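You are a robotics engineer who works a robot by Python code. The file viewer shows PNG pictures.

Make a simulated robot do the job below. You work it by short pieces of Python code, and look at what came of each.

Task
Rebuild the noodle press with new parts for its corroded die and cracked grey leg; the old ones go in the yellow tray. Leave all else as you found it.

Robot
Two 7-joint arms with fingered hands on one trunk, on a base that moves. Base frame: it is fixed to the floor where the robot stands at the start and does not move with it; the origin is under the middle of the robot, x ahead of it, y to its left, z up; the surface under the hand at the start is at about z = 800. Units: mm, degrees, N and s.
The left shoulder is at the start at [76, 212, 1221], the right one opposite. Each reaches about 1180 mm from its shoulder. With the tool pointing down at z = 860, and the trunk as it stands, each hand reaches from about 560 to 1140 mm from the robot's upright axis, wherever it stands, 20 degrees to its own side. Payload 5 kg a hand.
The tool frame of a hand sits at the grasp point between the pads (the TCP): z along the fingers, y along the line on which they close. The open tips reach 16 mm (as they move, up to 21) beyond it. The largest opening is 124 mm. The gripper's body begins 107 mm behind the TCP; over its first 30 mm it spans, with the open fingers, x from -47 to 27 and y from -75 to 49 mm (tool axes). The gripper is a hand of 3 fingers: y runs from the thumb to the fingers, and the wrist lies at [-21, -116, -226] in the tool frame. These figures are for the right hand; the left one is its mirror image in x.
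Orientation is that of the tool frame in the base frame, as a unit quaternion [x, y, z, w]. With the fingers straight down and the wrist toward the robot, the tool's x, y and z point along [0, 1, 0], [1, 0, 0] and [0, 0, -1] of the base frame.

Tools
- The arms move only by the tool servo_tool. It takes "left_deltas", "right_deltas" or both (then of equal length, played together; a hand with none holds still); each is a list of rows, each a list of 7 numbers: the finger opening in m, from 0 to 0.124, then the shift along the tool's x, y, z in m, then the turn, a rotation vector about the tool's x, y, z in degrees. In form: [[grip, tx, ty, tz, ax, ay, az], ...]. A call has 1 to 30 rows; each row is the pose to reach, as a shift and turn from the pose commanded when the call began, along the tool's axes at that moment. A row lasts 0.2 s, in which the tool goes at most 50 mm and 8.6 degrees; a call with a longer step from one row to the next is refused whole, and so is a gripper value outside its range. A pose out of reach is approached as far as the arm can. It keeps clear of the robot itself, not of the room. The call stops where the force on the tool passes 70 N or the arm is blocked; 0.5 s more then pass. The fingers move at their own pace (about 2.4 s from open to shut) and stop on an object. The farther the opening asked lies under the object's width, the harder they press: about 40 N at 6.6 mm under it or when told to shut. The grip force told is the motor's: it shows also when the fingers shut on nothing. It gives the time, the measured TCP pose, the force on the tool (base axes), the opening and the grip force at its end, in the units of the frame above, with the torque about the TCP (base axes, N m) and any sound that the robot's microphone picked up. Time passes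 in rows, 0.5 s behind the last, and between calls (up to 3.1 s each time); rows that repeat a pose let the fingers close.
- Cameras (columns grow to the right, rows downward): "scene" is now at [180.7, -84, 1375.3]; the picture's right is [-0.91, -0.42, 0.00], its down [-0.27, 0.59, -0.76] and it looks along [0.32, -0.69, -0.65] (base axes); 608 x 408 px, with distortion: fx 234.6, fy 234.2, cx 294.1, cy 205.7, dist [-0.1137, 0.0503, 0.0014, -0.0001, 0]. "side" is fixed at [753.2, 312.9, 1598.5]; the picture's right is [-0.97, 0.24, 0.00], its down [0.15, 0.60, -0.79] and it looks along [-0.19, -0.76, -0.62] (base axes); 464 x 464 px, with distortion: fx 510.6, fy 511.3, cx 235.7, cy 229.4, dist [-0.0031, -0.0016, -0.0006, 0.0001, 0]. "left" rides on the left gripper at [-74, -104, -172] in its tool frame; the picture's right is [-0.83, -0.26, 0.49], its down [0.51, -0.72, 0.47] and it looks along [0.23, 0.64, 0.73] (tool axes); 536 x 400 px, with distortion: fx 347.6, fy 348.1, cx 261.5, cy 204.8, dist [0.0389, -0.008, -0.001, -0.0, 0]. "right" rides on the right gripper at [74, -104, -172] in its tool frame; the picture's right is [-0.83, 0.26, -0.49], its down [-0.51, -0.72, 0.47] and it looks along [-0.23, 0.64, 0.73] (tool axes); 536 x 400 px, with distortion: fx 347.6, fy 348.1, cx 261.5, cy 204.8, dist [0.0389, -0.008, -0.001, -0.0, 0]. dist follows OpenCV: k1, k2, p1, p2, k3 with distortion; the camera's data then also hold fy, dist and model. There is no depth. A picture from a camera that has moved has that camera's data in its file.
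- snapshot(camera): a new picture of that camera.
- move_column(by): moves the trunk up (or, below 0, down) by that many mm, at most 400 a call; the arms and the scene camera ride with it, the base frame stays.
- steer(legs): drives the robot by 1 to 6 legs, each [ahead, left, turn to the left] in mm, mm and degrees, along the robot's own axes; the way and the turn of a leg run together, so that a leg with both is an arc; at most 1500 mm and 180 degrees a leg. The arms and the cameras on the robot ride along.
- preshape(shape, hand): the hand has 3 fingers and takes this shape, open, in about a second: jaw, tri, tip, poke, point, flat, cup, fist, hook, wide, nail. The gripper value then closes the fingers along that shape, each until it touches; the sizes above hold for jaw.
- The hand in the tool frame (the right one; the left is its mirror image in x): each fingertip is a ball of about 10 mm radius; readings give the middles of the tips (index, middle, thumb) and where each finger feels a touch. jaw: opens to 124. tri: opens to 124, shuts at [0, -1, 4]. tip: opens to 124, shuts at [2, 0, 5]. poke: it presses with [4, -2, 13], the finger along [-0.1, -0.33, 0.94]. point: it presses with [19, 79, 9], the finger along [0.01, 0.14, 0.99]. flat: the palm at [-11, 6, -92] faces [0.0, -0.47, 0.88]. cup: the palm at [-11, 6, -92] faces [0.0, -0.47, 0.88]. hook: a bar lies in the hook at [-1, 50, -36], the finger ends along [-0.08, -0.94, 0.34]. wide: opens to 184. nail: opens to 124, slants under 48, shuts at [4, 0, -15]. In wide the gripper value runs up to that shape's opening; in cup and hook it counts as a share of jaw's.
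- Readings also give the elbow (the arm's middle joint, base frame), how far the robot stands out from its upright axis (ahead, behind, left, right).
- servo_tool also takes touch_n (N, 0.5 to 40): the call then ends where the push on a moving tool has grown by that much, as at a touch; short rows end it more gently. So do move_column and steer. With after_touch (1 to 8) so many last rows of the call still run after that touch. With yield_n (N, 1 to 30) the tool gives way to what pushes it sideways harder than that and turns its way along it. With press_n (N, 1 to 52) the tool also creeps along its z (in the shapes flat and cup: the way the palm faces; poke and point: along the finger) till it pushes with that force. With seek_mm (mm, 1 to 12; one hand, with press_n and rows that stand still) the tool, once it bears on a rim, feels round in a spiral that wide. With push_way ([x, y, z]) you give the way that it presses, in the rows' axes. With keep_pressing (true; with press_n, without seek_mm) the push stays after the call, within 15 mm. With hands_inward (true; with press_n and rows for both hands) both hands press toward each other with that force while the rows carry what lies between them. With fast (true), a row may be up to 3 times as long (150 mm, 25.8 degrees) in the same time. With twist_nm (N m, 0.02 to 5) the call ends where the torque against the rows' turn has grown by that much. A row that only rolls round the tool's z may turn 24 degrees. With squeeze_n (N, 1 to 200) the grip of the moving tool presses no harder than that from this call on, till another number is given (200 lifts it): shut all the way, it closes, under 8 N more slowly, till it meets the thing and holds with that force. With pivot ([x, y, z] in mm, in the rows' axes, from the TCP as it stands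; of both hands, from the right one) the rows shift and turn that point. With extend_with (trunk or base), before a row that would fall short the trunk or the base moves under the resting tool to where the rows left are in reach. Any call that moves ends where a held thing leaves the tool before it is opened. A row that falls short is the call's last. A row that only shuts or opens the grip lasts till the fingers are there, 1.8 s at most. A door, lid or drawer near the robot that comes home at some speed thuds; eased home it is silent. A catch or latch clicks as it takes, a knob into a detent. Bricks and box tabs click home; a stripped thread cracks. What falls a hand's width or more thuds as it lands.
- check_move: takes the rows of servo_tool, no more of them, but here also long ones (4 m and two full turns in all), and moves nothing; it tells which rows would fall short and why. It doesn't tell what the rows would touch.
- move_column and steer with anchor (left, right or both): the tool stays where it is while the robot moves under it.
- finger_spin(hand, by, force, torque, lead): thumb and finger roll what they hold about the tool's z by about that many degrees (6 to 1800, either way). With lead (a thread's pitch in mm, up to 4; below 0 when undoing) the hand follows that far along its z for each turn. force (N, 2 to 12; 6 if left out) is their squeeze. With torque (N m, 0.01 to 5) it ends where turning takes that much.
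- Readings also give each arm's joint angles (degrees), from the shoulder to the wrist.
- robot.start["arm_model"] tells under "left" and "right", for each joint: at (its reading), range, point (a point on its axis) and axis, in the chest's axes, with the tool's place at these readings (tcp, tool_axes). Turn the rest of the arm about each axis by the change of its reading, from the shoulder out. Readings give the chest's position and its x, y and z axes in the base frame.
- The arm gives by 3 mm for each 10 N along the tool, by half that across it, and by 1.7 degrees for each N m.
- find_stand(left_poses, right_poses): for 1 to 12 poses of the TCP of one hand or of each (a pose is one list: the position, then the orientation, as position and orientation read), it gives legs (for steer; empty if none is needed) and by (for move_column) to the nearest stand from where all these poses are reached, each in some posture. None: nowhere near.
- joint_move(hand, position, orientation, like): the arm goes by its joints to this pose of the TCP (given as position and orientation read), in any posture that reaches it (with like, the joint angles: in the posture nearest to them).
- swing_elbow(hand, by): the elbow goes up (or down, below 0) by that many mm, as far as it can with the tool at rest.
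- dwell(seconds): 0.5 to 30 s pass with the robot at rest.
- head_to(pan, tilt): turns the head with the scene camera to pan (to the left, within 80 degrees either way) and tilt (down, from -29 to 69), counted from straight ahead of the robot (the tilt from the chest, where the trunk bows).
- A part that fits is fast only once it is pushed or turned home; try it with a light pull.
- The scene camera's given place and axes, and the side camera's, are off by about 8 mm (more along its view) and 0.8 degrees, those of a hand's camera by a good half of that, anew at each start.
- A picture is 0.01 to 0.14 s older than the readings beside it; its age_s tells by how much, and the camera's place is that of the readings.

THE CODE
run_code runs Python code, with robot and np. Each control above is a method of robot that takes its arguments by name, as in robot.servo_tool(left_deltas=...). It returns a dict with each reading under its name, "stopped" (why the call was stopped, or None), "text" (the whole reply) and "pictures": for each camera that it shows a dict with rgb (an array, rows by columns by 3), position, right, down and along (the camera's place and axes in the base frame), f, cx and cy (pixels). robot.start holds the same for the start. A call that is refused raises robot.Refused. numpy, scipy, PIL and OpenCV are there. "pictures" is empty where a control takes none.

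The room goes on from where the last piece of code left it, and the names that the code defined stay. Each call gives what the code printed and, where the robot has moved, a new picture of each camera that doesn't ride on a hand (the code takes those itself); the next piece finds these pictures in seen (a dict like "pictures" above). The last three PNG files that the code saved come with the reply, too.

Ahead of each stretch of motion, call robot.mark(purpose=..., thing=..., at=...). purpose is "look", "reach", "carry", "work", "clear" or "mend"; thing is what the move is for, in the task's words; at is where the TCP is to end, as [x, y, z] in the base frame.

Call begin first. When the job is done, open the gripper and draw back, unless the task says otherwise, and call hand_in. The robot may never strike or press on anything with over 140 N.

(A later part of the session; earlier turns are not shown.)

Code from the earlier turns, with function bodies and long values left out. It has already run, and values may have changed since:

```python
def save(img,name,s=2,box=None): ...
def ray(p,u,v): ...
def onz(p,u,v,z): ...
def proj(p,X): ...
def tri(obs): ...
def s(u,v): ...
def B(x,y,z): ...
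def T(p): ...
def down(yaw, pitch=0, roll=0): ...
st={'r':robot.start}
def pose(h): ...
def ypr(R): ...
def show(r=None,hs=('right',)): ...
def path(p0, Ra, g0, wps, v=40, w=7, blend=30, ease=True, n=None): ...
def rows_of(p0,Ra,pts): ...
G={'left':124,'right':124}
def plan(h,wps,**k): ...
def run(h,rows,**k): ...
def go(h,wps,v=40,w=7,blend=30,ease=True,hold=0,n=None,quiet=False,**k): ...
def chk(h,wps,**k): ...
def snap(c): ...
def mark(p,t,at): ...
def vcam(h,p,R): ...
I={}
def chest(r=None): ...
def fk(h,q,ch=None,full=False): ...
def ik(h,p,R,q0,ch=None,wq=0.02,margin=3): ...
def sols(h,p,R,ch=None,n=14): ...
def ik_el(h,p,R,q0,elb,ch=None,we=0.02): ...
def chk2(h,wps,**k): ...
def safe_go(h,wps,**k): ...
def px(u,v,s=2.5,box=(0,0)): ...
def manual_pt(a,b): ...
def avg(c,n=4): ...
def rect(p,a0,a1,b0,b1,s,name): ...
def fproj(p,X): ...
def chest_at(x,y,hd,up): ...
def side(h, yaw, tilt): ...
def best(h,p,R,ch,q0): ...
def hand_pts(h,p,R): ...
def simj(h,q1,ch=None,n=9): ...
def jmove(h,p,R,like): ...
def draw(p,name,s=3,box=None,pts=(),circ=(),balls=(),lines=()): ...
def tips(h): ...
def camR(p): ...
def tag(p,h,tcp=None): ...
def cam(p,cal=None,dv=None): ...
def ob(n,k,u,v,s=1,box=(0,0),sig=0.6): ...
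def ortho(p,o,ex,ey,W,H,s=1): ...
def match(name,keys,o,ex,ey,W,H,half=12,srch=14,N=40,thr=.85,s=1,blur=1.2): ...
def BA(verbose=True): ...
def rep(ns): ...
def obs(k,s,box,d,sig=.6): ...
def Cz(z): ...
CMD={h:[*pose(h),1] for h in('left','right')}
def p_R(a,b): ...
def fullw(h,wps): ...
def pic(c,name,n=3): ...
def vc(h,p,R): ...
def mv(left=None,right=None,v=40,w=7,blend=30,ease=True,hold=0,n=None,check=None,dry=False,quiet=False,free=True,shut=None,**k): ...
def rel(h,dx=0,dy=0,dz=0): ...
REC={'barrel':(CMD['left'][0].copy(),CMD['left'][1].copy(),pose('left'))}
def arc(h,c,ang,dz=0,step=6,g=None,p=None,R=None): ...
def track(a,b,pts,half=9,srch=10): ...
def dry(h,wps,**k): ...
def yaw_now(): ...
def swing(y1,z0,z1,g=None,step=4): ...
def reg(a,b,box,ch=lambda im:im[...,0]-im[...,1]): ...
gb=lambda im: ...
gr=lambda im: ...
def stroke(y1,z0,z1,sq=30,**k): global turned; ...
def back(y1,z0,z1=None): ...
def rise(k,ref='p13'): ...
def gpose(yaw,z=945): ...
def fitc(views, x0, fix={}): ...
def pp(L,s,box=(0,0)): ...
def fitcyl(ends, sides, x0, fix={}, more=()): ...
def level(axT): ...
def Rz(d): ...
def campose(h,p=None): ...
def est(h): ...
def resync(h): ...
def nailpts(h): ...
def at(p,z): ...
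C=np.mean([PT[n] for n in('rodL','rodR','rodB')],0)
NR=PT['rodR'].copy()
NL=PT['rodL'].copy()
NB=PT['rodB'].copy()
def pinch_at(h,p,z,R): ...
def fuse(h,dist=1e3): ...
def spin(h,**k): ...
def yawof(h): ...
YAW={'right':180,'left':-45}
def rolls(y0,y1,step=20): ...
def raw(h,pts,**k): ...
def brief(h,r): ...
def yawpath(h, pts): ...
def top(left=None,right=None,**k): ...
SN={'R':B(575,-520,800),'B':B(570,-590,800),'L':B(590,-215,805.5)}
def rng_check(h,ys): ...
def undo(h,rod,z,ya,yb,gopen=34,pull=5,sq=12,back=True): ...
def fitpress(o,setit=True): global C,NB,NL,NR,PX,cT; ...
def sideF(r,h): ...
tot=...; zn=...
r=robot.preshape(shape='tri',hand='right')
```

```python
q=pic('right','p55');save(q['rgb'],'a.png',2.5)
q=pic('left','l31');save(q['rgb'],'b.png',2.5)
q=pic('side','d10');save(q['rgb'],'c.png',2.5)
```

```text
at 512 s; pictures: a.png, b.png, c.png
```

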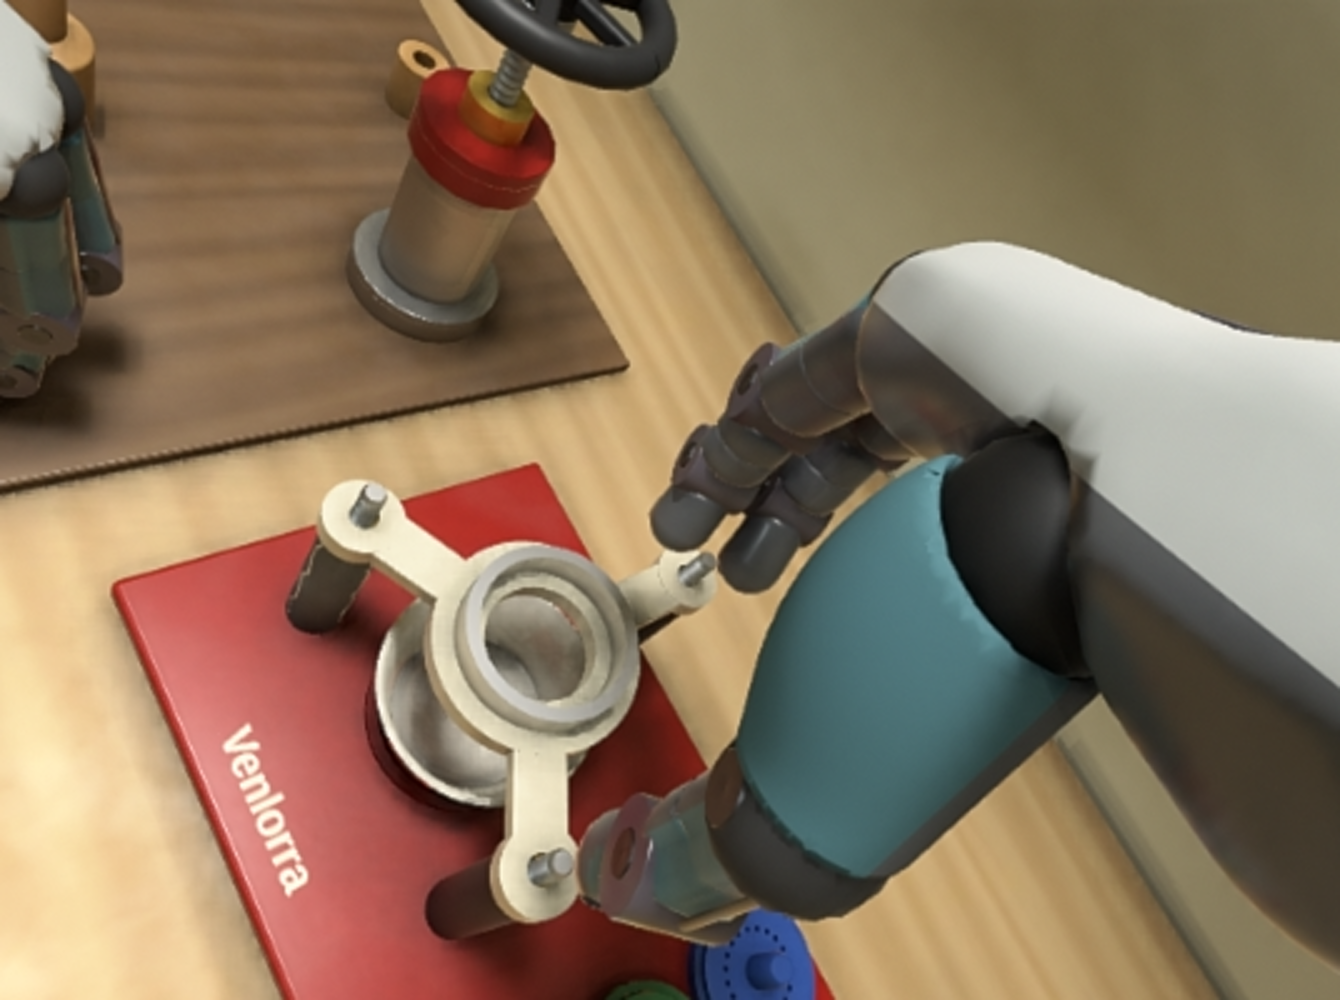

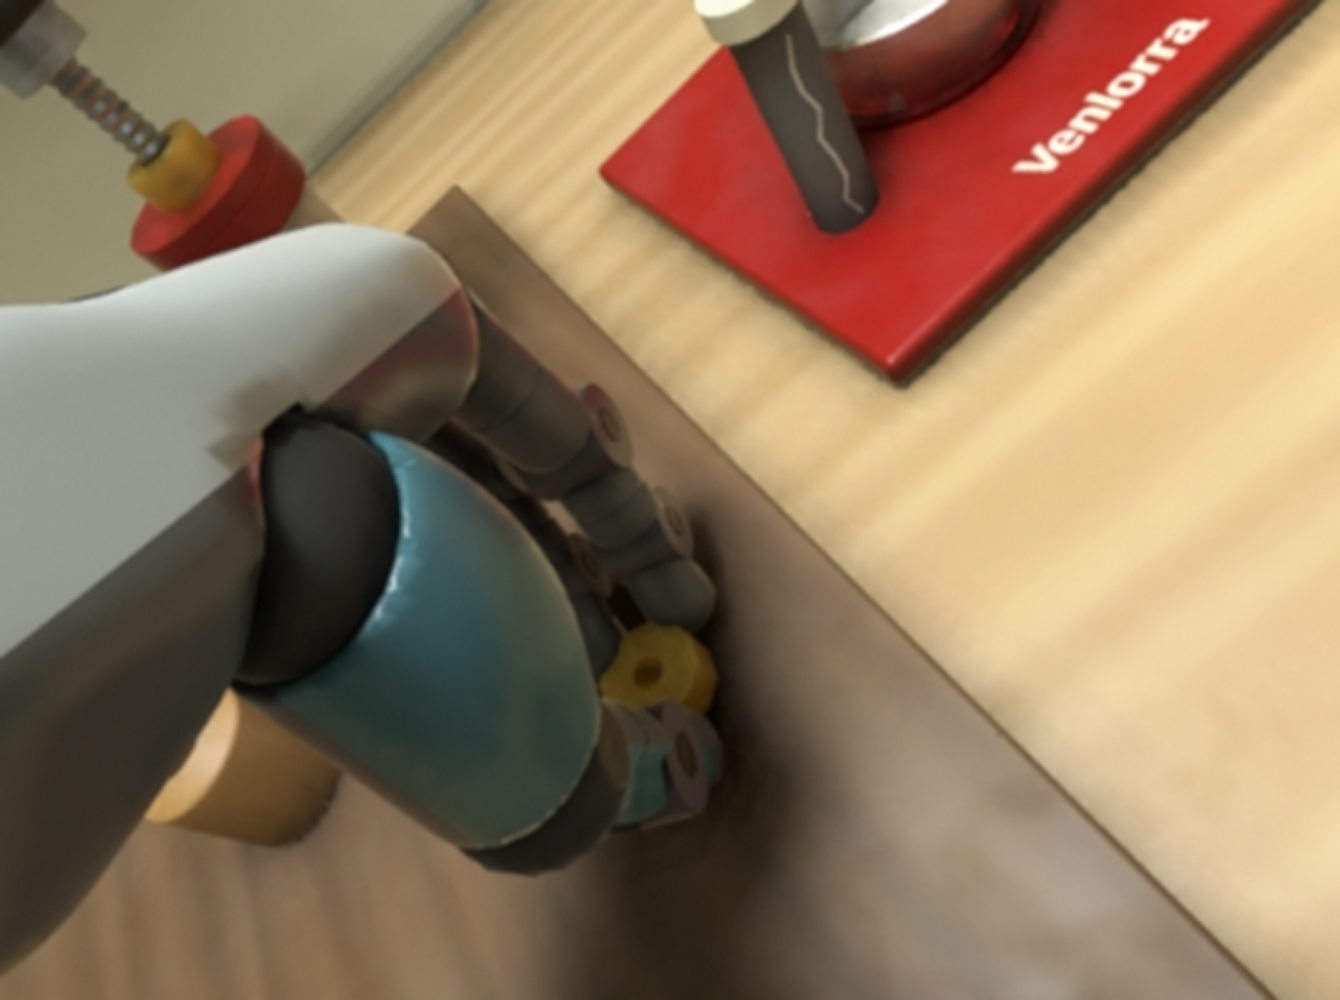

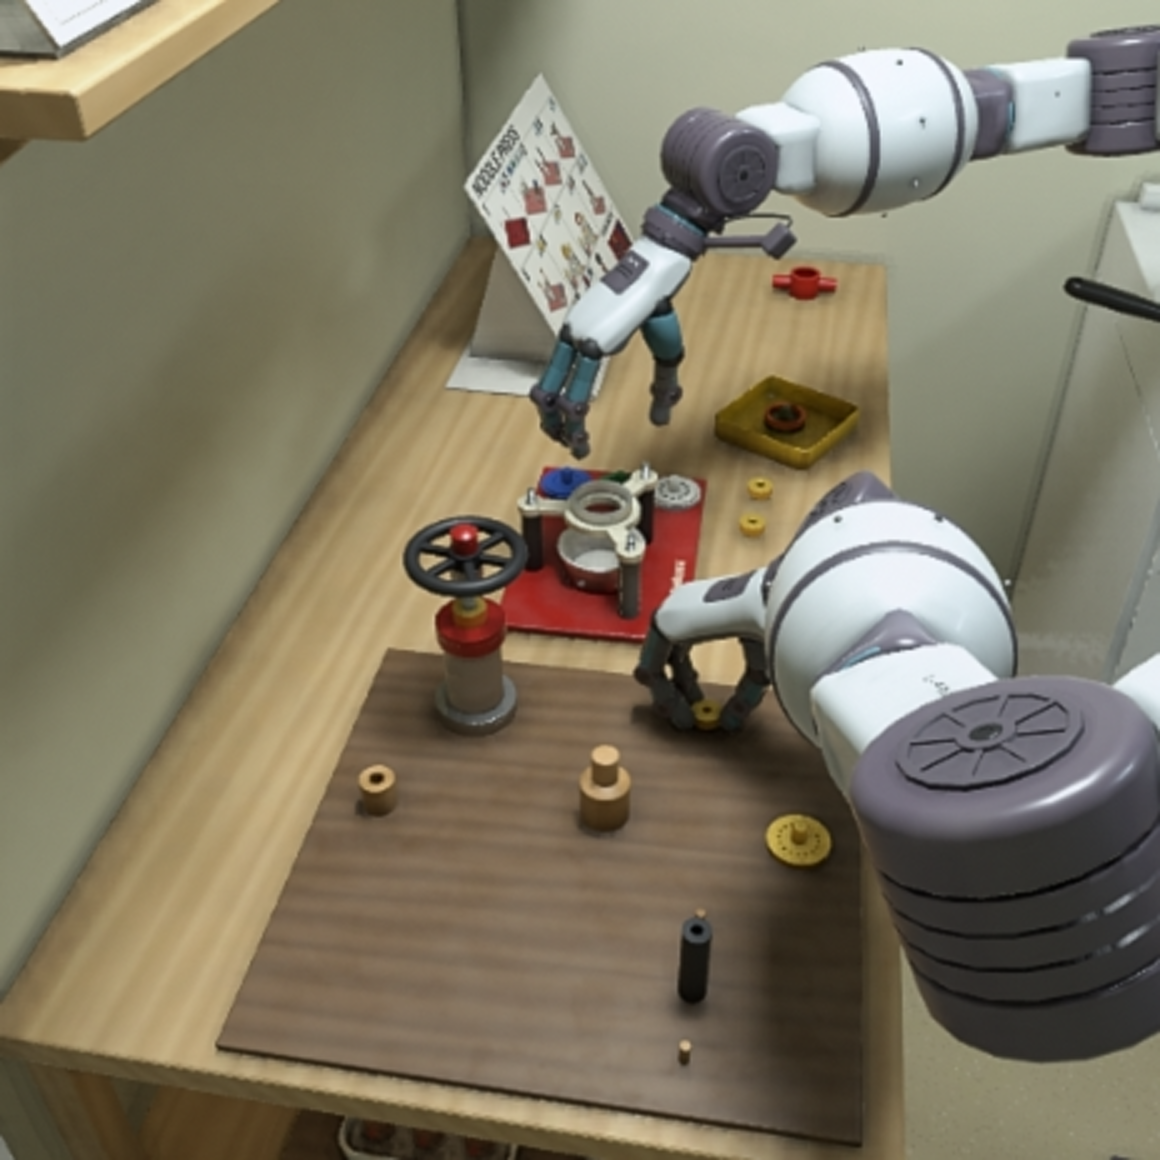

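```python
o=[('p54',n,px(*uv)) for n,uv in [('rodL',(375,493)),('rodB',(708,561)),('rodR',(560,861)),('baseFL',(112,583)),('baseBL',(537,463))]]
fitpress(o,setit=False); print(PX)
print(st['r']['right_fingertips'], st['r']['left_fingertips'])
draw(cam('p55'),'a.png',4,(100,170,330,390),pts=[NL,NR,NB],circ=[(Cz(902.8),29.7),(Cz(902.8),25.2),(Cz(891.5),37.5)])
for y in (40.5,):
    for t in st['r']['right_fingertips']:
        v=T(down(y)@np.array(t));print(np.degrees(np.arctan2(v[1],v[0]))%360,np.hypot(v[0],v[1]),v[2])
print(st['r']['text'])
```

```text
shift [-6.02, 2.2, 1.29] res [-0.1, -0.4, -0.3, -0.4, 0.1, 0.4, 0.3, 0.2, 0.3, 0.5]
[-6.5  1.4  1.5]
[[12.5, 46.8, 4.8], [-13.0, 46.6, 4.5], [0.2, -47.9, 4.3]] [[-13.3, 19.5, 4.9], [12.7, 16.6, 5.3], [-1.2, -18.8, 3.3]]
55.45427453577327 48.44058216000299 -4.8
24.912494716752672 48.379334431139085 -4.5
220.26077057804642 47.900417534714656 -4.3
time_s: 511.8
left_position: [453.5, -435.9, 825.3]
left_orientation: [0.902, 0.433, 0.002, -0.002]
left_wrist_force: [-0.1, -1.2, 1.3]
left_wrist_torque: [-0.02, -0.02, 0.01]
left_finger_gap: 18.2
left_grasp_force: 12.3
left_shape: tri
left_fingertips: [[-13.3, 19.5, 4.9], [12.7, 16.6, 5.3], [-1.2, -18.8, 3.3]]
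left_touch: [[-7.9, 13.7, 5.9], [9.3, 11.0, 5.2], [-2.7, -10.5, 2.8]]
left_joint angles: [89.3, 38.1, -106.5, 113.1, 26.5, -66.0, 88.7]
left_elbow: [503.0, 44.8, 1208.8]
right_position: [469.2, -689.7, 965.7]
right_orientation: [0.606, 0.796, -0.002, -0.003]
right_wrist_force: [0.3, 0.7, -0.1]
right_wrist_torque: [-0.02, 0.03, 0.02]
right_finger_gap: 74.8
right_grasp_force: 0.1
right_shape: tri
right_fingertips: [[12.5, 46.8, 4.8], [-13.0, 46.6, 4.5], [0.2, -47.9, 4.3]]
right_joint angles: [83.0, 47.4, -73.3, 92.6, 77.5, -53.1, -5.3]
right_elbow: [-74.3, -794.1, 1205.0]
left joints allow a turn about the tool's z of: [60.0, -100.0]
trunk travel left (down, up): [-518.0, 45.0]
robot x, y, heading: [-96.7, -144.5, -31.6]
stands out: [849.0, 260.0, 564.0, 631.0]
chest position: [-83.2, -154.1, 1338.7]
chest axes: [[0.8162, -0.503, -0.2844], [0.5246, 0.8513, 0.0001], [0.2421, -0.1493, 0.9587]]
head pan, tilt: [-5.1, 42.0]
stopped in row 5 (left hand): the force on the tool changed by as much as was asked; the commanded pose now lies on the row's line, as far along as the tool got
at 512 s; pictures: a.png
```

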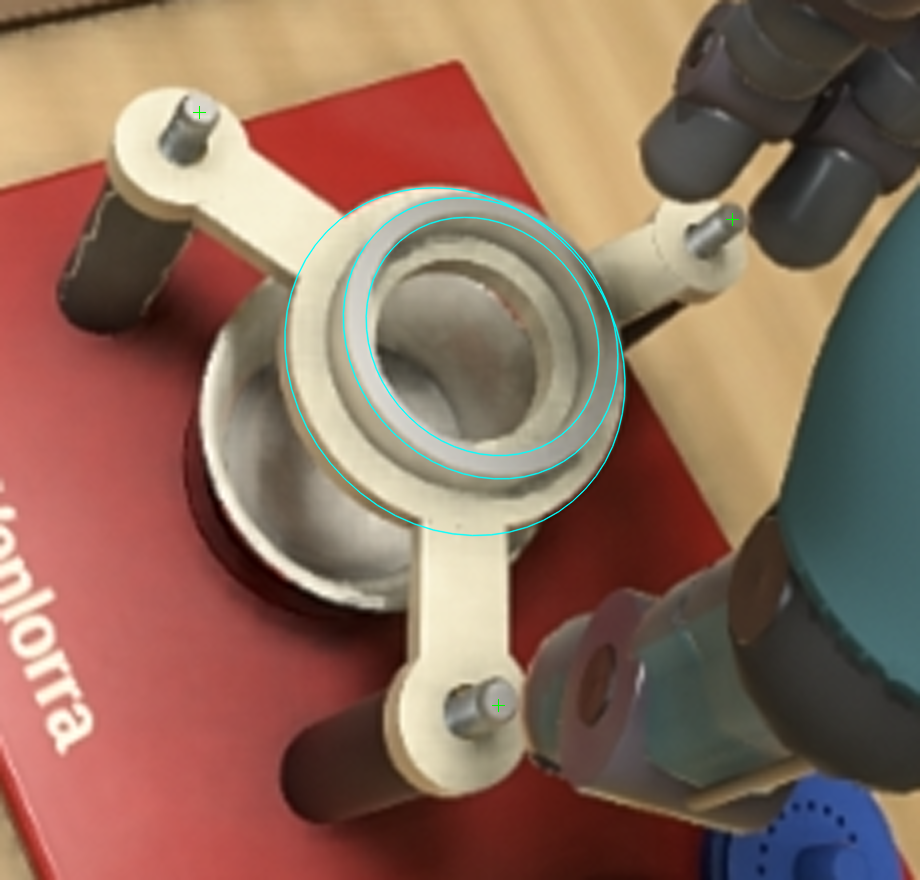

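```python
fitpress(o)
def chk(left=None,right=None):
    rows={}
    for h,W in(('left',left),('right',right)):
        if W: rows[h+'_deltas']=[[float(x) for x in q] for q in rows_of(*CMD[h][:2],W)]
    t=robot.check_move(**rows)['text'];print(t[:900]);print('--')
Hh=B(790,-560,1010)
for nm,Rf in [('down-15',lambda y:down(y)),('side20',lambda y:side('left',y,20))]:
  for y0,y1 in [(-15,-45),(-45,-70),(-70,-90)]:
    L=[(B(591,-215,930),down(-15),36),(at(NL,930) if nm[0]=='d' else at(NL,870)-60*Rf(y0)[:,2],Rf(y0),36),(at(NL,870),Rf(y0),36),(at(NL,980),Rf(y0),36),(B(560,-500,930),Rf((y0+y1)/2),36),(B(534,-676,900),Rf(y1),36),(B(534,-676,865),Rf(y1),36)]
    Rr=[(Cz(960),down(40),74)]+[(Hh,down(40),74)]*6
    print(nm,y0,y1);chk(L,Rr)
```

```text
shift [-6.02, 2.2, 1.29] res [-0.1, -0.4, -0.3, -0.4, 0.1, 0.4, 0.3, 0.2, 0.3, 0.5]
C [ 717.  -406.4  905.9] L [ 680.8 -346.4  906.1] R [ 683.2 -467.9  905.9] B [ 787.  -404.8  905.7]
down-15 -15 -45
every row is in reach
left fingertips at the last pose, as now bent (base frame): [[208.0, -856.0, 861.0], [232.0, -844.0, 861.0], [206.0, -816.0, 863.0]]
right fingertips at the last pose, as now bent (base frame): [[537.0, -809.0, 1005.0], [544.0, -833.0, 1005.0], [449.0, -846.0, 1007.0]]
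--
down-15 -45 -70
every row is in reach
left fingertips at the last pose, as now bent (base frame): [[199.0, -851.0, 861.0], [225.0, -851.0, 861.0], [214.0, -814.0, 863.0]]
right fingertips at the last pose, as now bent (base frame): [[537.0, -809.0, 1005.0], [544.0, -833.0, 1005.0], [449.0, -846.0, 1007.0]]
--
down-15 -70 -90
every row is in reach
left fingertips at the last pose, as now bent (base frame): [[194.0, -845.0, 861.0], [218.0, -854.0, 861.0], [220.0, -816.0, 863.0]]
right fingertips at the last pose, as now bent (base frame): [[537.0, -809.0, 1005.0], [544.0, -833.0, 1005.0], [449.0, -846.0, 1007.0]]
--
side20 -15 -45
every row is in reach
left fingertips at the last pose, as now bent (base frame): [[234.0, -835.0, 876.0], [229.0, -827.0, 852.0], [197.0, -843.0, 866.0]]
right fingertips at the last pose, as now bent (base frame): [[537.0, -809.0, 1005.0], [544.0, -833.0, 1005.0], [449.0, -846.0, 1007.0]]
--
side20 -45 -70
every row is in reach
left fingertips at the last pose, as now bent (base frame): [[232.0, -844.0, 876.0], [230.0, -835.0, 852.0], [194.0, -835.0, 866.0]]
right fingertips at the last pose, as now bent (base frame): [[537.0, -809.0, 1005.0], [544.0, -833.0, 1005.0], [449.0, -846.0, 1007.0]]
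--
side20 -70 -90
every row is in reach
left fingertips at the last pose, as now bent (base frame): [[227.0, -849.0, 876.0], [229.0, -840.0, 852.0], [195.0, -828.0, 866.0]]
right fingertips at the last pose, as now bent (base frame): [[537.0, -809.0, 1005.0], [544.0, -833.0, 1005.0], [449.0, -846.0, 1007.0]]
--
at 512 s; pictures: scene, side
```

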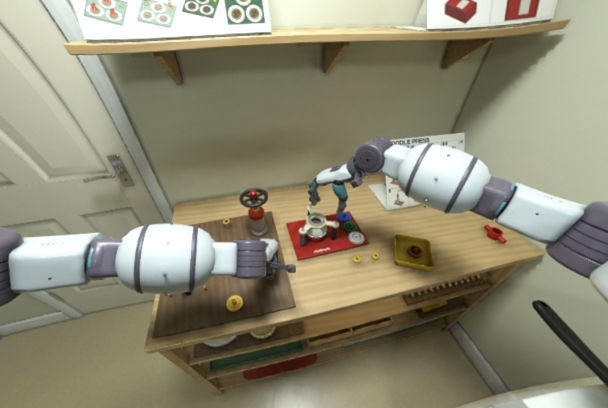

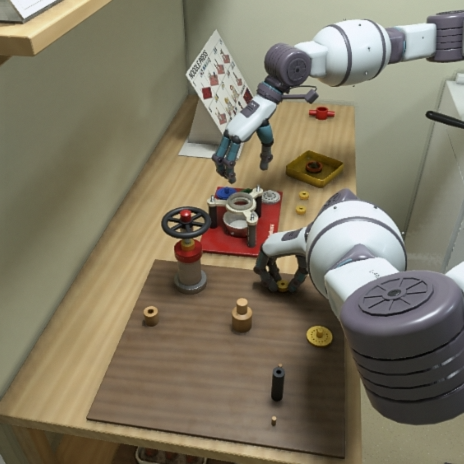

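```python
def links(h,p,R,q0):
    q,e=ik(h,p,R,q0);a,b,P=fk(h,q,full=True)
    camp=a+b@np.array([74 if h=='right' else -74,-104,-172.])
    return q,e,[P[1],P[3],P[5],a-b[:,2]*60,a],camp
def seg(P): return np.concatenate([np.linspace(P[i],P[i+1],15) for i in range(len(P)-1)])
qr=np.array(st['r']['right_joint angles']);ql=np.array(st['r']['left_joint angles'])
for Hh,yy in [(B(790,-560,1010),40),(B(760,-560,1080),40),(B(640,-930,1000),10)]:
  q,e,PR,cr=links('right',Hh,down(yy),qr);print('right',e.round(1),[T(x).round(0).tolist() for x in PR],T(cr))
  for nm,p,R in [('side -45',B(534,-676,865),side('left',-45,20)),('side -70',B(534,-676,865),side('left',-70,20)),('down -70',B(534,-676,880),down(-70)),('down -45 p40',B(534,-676,880),down(-45,40)),('side NL',at(NL,980),side('left',-45,20)),('down NL',at(NL,990),down(-40))]:
    q,e,PL,cl=links('left',p,R,ql)
    A=np.vstack([seg(PR)[10:],cr]);Bq=np.vstack([seg(PL)[10:],cl]);d=np.linalg.norm(A[:,None]-Bq[None],axis=2)
    print('  ',nm,e.round(1),round(d.min()),[T(x).round(0).tolist() for x in PL[1:3]],q.round(0))
```

```text
right 0.0 [[-23.0, -387.0, 1333.0], [281.0, -740.0, 1220.0], [715.0, -651.0, 1235.0], [790.0, -560.0, 1070.0], [790.0, -560.0, 1010.0]] [ 662.8 -570.1 1182. ]
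   side -45 0.0 240 [[284.0, -163.0, 973.0], [297.0, -603.0, 922.0]] [ 54. -15. -86.  68. -38. -84. 169.]
   side -70 0.0 266 [[356.0, -72.0, 993.0], [350.0, -509.0, 922.0]] [ 61.  -3. -92.  80. -30. -62. 166.]
   down -70 0.0 167 [[464.0, -129.0, 1194.0], [514.0, -560.0, 1106.0]] [ 90.  -8. -98.  70.  61. -45.  25.]
   down -45 p40 0.0 302 [[450.0, -82.0, 1123.0], [384.0, -496.0, 978.0]] [  82.   -3. -108.   85.  -20.  -56.  102.]
   side NL 0.0 242 [[399.0, 167.0, 1052.0], [444.0, -273.0, 1037.0]] [ 67.  27. -83. 109. -21. -82. 165.]
   down NL 0.0 240 [[493.0, 165.0, 1296.0], [606.0, -256.0, 1216.0]] [102.  28. -99.  99.  56. -53.  52.]
right 0.0 [[-23.0, -387.0, 1333.0], [260.0, -765.0, 1250.0], [685.0, -651.0, 1305.0], [760.0, -560.0, 1140.0], [760.0, -560.0, 1080.0]] [ 632.8 -570.1 1252. ]
   side -45 0.0 282 [[284.0, -163.0, 973.0], [297.0, -603.0, 922.0]] [ 54. -15. -86.  68. -38. -84. 169.]
   side -70 0.0 310 [[356.0, -72.0, 993.0], [350.0, -509.0, 922.0]] [ 61.  -3. -92.  80. -30. -62. 166.]
   down -70 0.0 189 [[464.0, -129.0, 1194.0], [514.0, -560.0, 1106.0]] [ 90.  -8. -98.  70.  61. -45.  25.]
   down -45 p40 0.0 309 [[450.0, -82.0, 1123.0], [384.0, -496.0, 978.0]] [  82.   -3. -108.   85.  -20.  -56.  102.]
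   side NL 0.0 249 [[399.0, 167.0, 1052.0], [444.0, -273.0, 1037.0]] [ 67.  27. -83. 109. -21. -82. 165.]
   down NL 0.0 230 [[493.0, 165.0, 1296.0], [606.0, -256.0, 1216.0]] [102.  28. -99.  99.  56. -53.  52.]
right 0.0 [[-23.0, -387.0, 1333.0], [107.0, -842.0, 1254.0], [530.0, -971.0, 1225.0], [640.0, -930.0, 1060.0], [640.0, -930.0, 1000.0]] [ 524.7 -875.2 1172. ]
   side -45 0.0 307 [[284.0, -163.0, 973.0], [297.0, -603.0, 922.0]] [ 54. -15. -86.  68. -38. -84. 169.]
   side -70 0.0 307 [[356.0, -72.0, 993.0], [350.0, -509.0, 922.0]] [ 61.  -3. -92.  80. -30. -62. 166.]
   down -70 0.0 282 [[464.0, -129.0, 1194.0], [514.0, -560.0, 1106.0]] [ 90.  -8. -98.  70.  61. -45.  25.]
   down -45 p40 0.0 300 [[450.0, -82.0, 1123.0], [384.0, -496.0, 978.0]] [  82.   -3. -108.   85.  -20.  -56.  102.]
   side NL 0.0 555 [[399.0, 167.0, 1052.0], [444.0, -273.0, 1037.0]] [ 67.  27. -83. 109. -21. -82. 165.]
   down NL 0.0 540 [[493.0, 165.0, 1296.0], [606.0, -256.0, 1216.0]] [102.  28. -99.  99.  56. -53.  52.]
at 512 s; pictures: none, as the robot has not moved
```

```python
REC['nutL']=(CMD['left'][0].copy(),YAW['left'])
mark('clear','thumb nut',B(612,-232,930))
pL=CMD['left'][0].copy()
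r=raw('left',[(pL,down(-15),0),(pL,down(-15),36)])
mark('reach','die holder',Cz(905))
r=top(left=[(at(pL,865),-15,36),(B(612,-232,930),-35,40)],right=[(Cz(945),40.5,72),(Cz(926),40.5,71)],v=25,hold=1)
q=pic('right','p56');draw(q,'a.png',2.5,pts=[NL,NR,NB],circ=[(Cz(902.8),29.7),(Cz(891.5),37.5)])
q=pic('left','l32');draw(q,'b.png',2.5,pts=[NL,NR,NB],circ=[(Cz(902.8),29.7),(Cz(891.5),37.5)])
print(T(est('right')[0]-Cz(926)))
```

```text
left T [ 611.  -231.6  929.5] ypr [-35.1  -0.   -0.1] F_T [ 0.2 -0.5  0.2] tq [0.03, 0.0, -0.03] gap 38.5 gf 0.0 q [100.8, 41.3, -106.3, 115.0, 42.7, -52.7, 64.9] elbT [ 448.5  266.5 1287.2]
right T [ 718.4 -408.   925.4] ypr [39.9 -0.3  0.2] F_T [ 0.6  0.1 -0.6] tq [0.0, 0.02, -0.01] gap 72.2 gf 0.0 q [81.0, 43.6, -74.5, 90.1, 74.4, -50.9, -4.1] elbT [ 270.9 -731.9 1180.3]
time_s: 515.7 | left joints allow a turn about the tool's z of: [30.0, -120.0] | right joints allow a turn about the tool's z of: [170.0, -160.0]
[ 1.1 -1.7 -0.4]
at 516 s; pictures: scene, side, a.png, b.png
```

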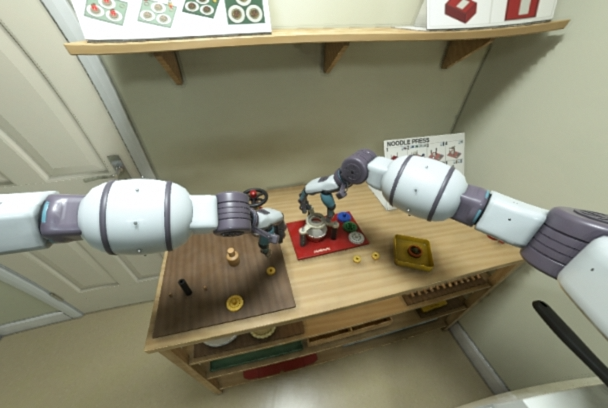

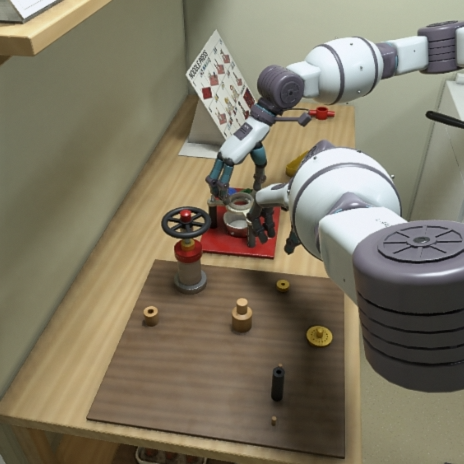

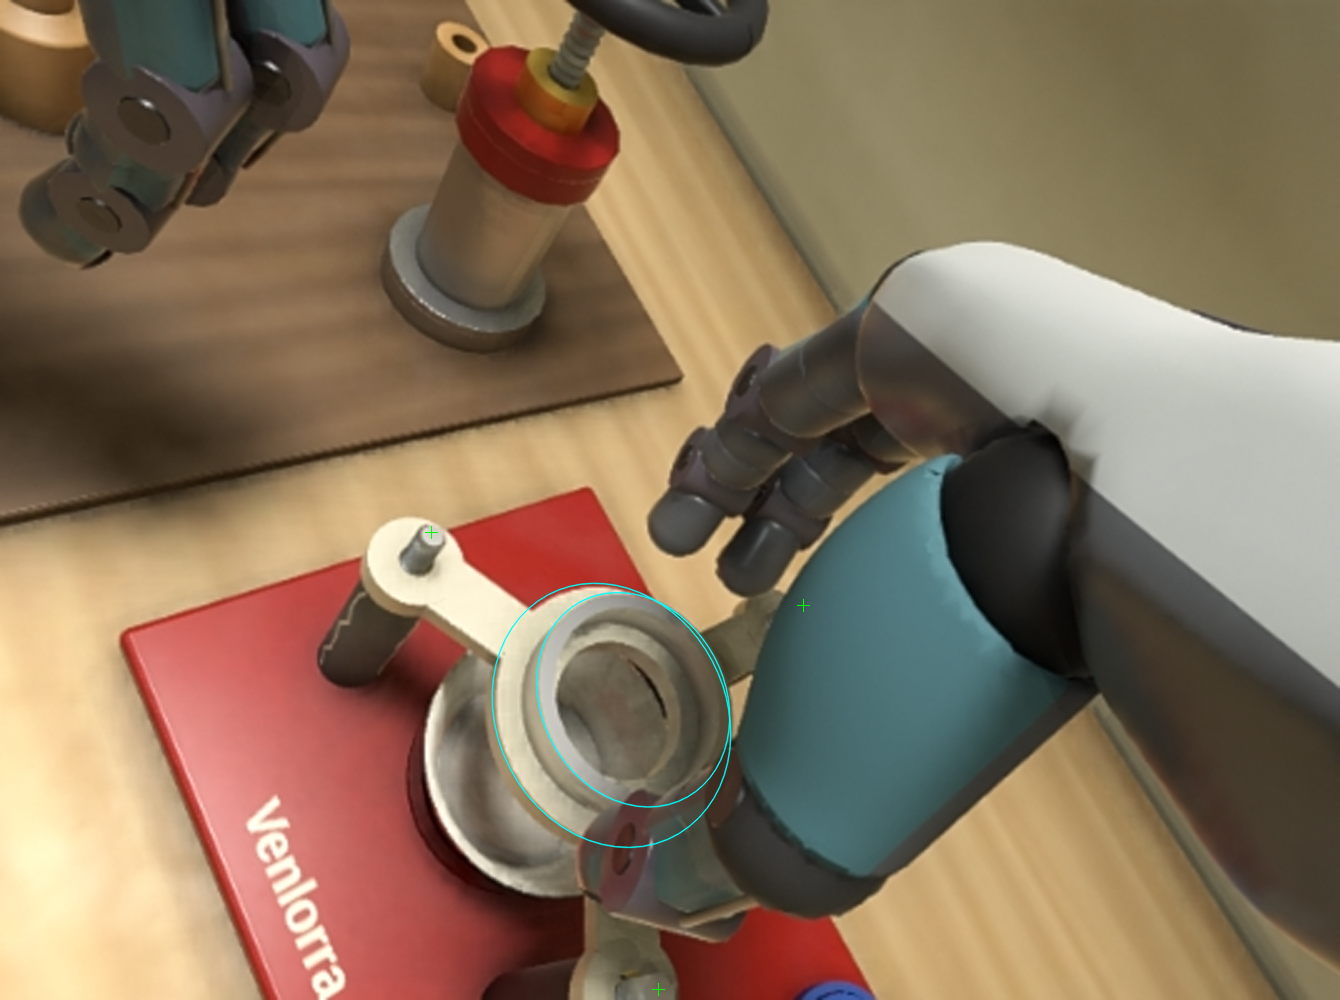

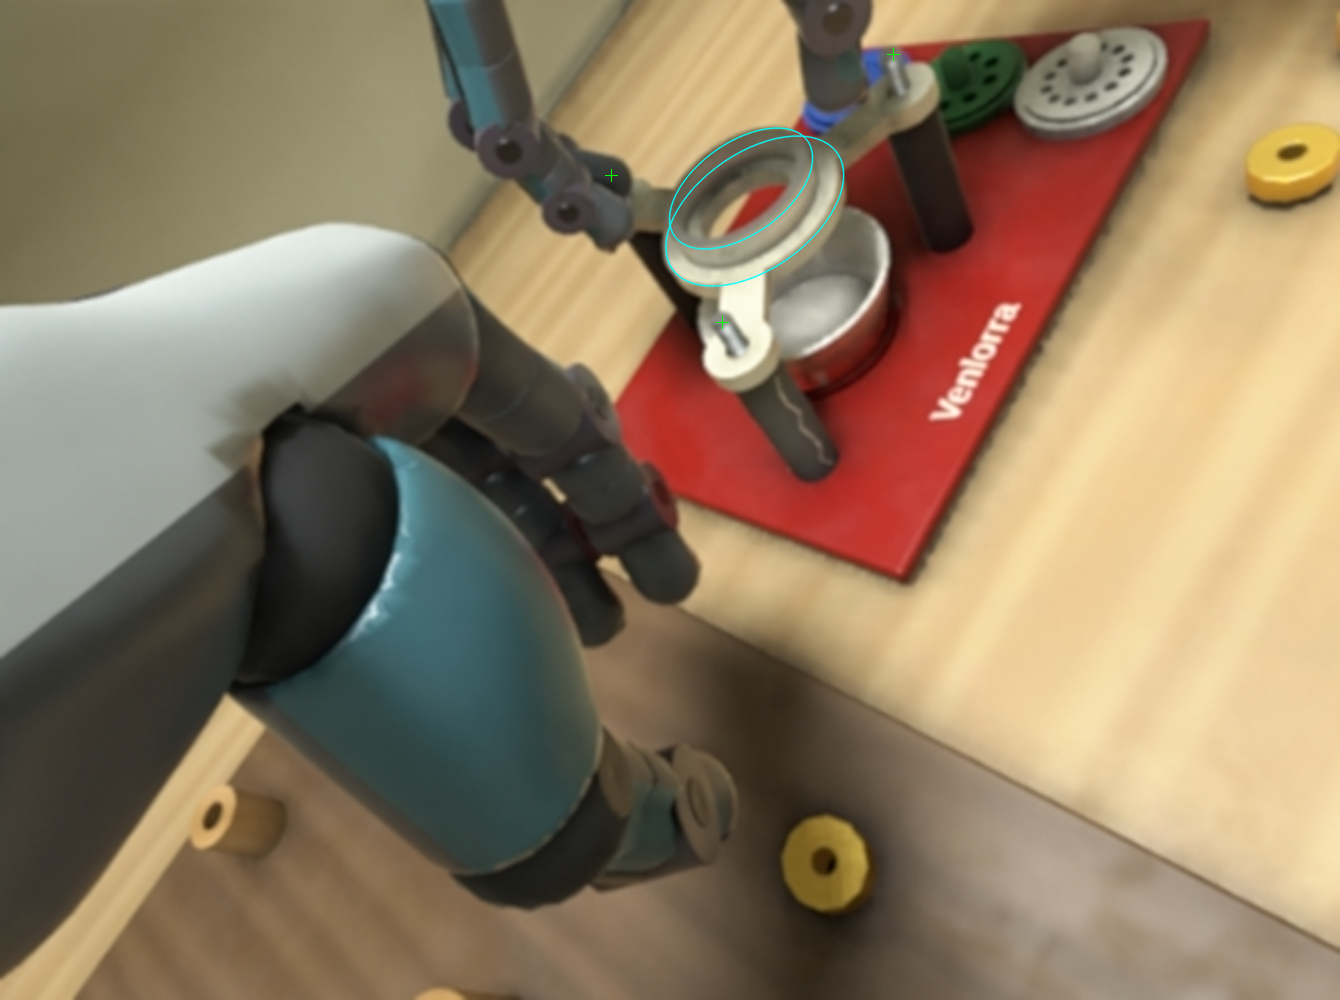

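```python
d_=B(-0.3,-0.5,0);C=C+d_;NL=NL+d_;NR=NR+d_;NB=NB+d_
r=top(right=[(Cz(905),40.5,70)],v=10,touch_n=5,hold=1)
if not r['stopped']:
    r=raw('right',[(CMD['right'][0],CMD['right'][1],70),(CMD['right'][0],CMD['right'][1],0)]+[(CMD['right'][0],CMD['right'][1],0)]*2,squeeze_n=14);show(r);print(r['right_fingertips'],r['right_touch'])
q=pic('right','p57');draw(q,'a.png',2.5,pts=[NL,NR,NB],circ=[(Cz(902.8),29.7)])
q=pic('left','l33');save(q['rgb'],'b.png',5,(220,0,420,160))
print(T(est('right')[0]),T(CMD['right'][0]))
```

```text
right T [ 717.7 -407.   905.7] ypr [40.3 -0.2 -0.1] F_T [-0.9 -0.3  0.3] tq [-0.01, -0.03, -0.03] gap 71.1 gf 0.0 q [79.5, 43.1, -74.7, 89.3, 73.5, -49.3, -4.9] elbT [ 270.6 -731.8 1174.5]
time_s: 517.3 | right joints allow a turn about the tool's z of: [170.0, -160.0]
right T [ 718.1 -406.9  906.1] ypr [40.2 -0.1 -0.1] F_T [0.9 0.5 0.4] tq [0.05, -0.11, -0.08] gap 51.1 gf 13.9 q [79.4, 43.2, -74.6, 89.4, 73.4, -49.2, -4.8] elbT [ 270.6 -731.8 1174.5]
time_s: 519.1 | left_mean force: [-0.01, 0.07, 0.3] | right_mean force: [0.25, -0.21, 0.01] | right_touch: [[10.6, 26.3, 5.4], [-6.4, 34.4, 15.3], [0.1, -32.9, 5.9]] | right joints allow a turn about the tool's z of: [170.0, -160.0]
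[[12.3, 33.4, 4.5], [-12.1, 36.7, 4.9], [1.3, -38.9, 4.2]] [[10.6, 26.3, 5.4], [-6.4, 34.4, 15.3], [0.1, -32.9, 5.9]]
[ 717.9 -406.2  906.4] [ 717.1 -406.7  905.4]
at 519 s; pictures: scene, side, a.png, b.png
```

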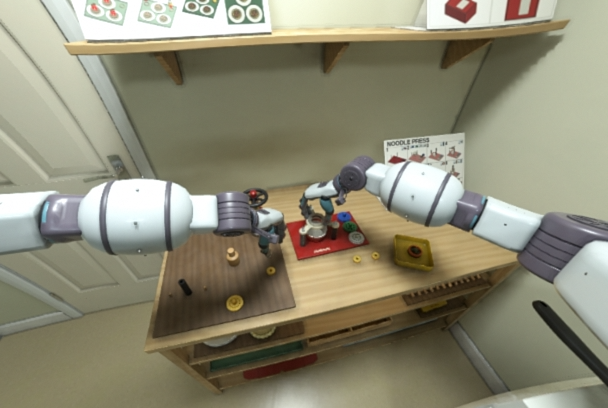

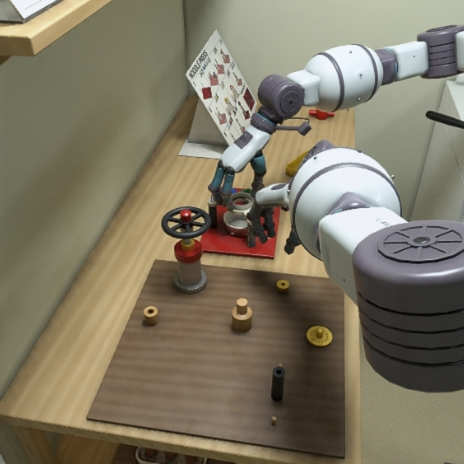

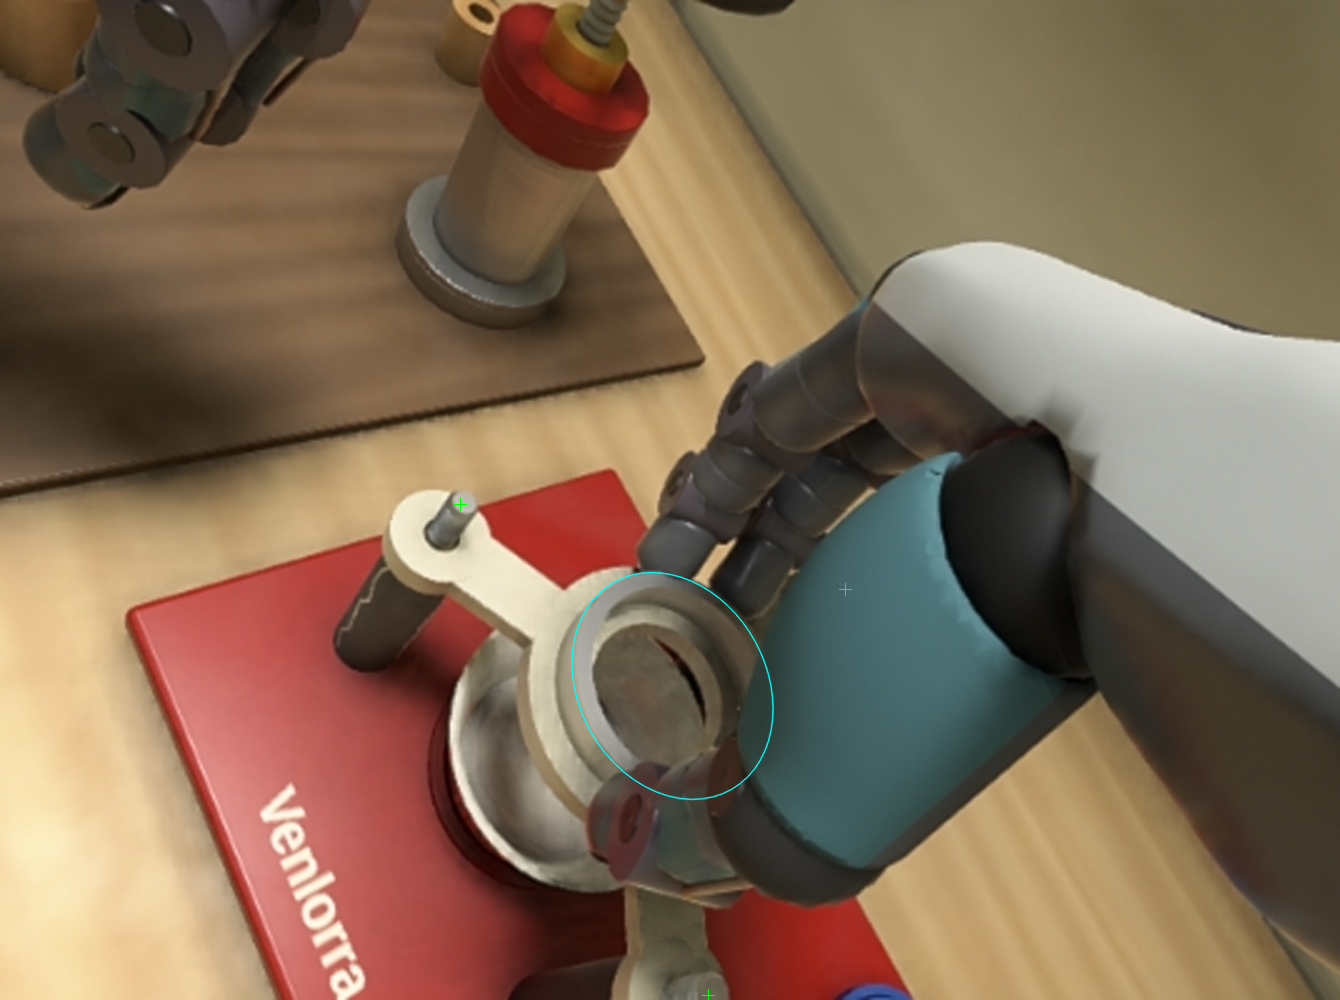

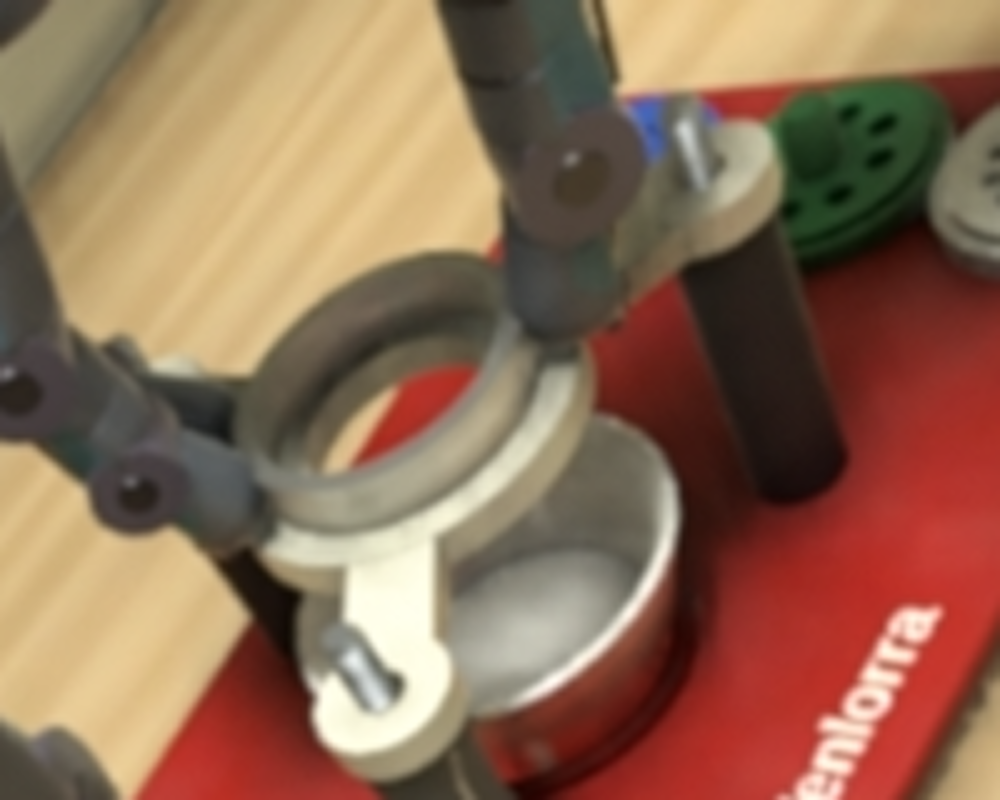

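```python
REC['holder']=(CMD['right'][0].copy(),CMD['right'][1].copy(),est('right'))
mark('carry','die holder',at(CMD['right'][0],936))
r=mv(right=[(rel('right',dz=30),None,0)],v=6,touch_n=8,hold=2);print(r['right_fingertips'],r['right_touch'])
q=pic('right','p58');draw(q,'a.png',2.5,pts=[NL,NR,NB],circ=[(Cz(902.8+30),29.7),(at(NL,921.5),5),(at(NR,921.5),5)])
q=pic('left','l34');draw(q,'b.png',4,(200,0,420,200),pts=[NL,NR,NB],circ=[(Cz(902.8+30),29.7),(at(NL,921.5),5),(at(NR,921.5),5),(at(NL,885),10),(at(NL,809.5),10)])
print(T(est('right')[0]),T(CMD['right'][0]))
```

```text
right T [ 718.6 -408.8  935.1] ypr [40.3 -0.1 -0.1] F_T [-0.1  0.2 -2.4] tq [-0.05, 0.04, -0.01] gap 51.1 gf 13.8 q [80.9, 43.8, -73.6, 90.9, 74.2, -51.6, -4.1] elbT [ 273.4 -734.3 1183. ]
time_s: 521.1 | left_mean force: [0.01, 0.09, -0.45] | right_mean force: [0.76, -0.19, -1.16] | right_touch: [[10.6, 27.1, 4.5], [-8.2, 35.1, 15.2], [0.2, -32.5, 5.3]] | right joints allow a turn about the tool's z of: [170.0, -160.0]
[[12.3, 33.4, 4.5], [-11.8, 37.1, 6.1], [0.1, -37.8, 3.0]] [[10.6, 27.1, 4.5], [-8.2, 35.1, 15.2], [0.2, -32.5, 5.3]]
[ 717.4 -408.1  934.2] [ 717.2 -407.3  934.9]
at 521 s; pictures: scene, side, a.png, b.png
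```

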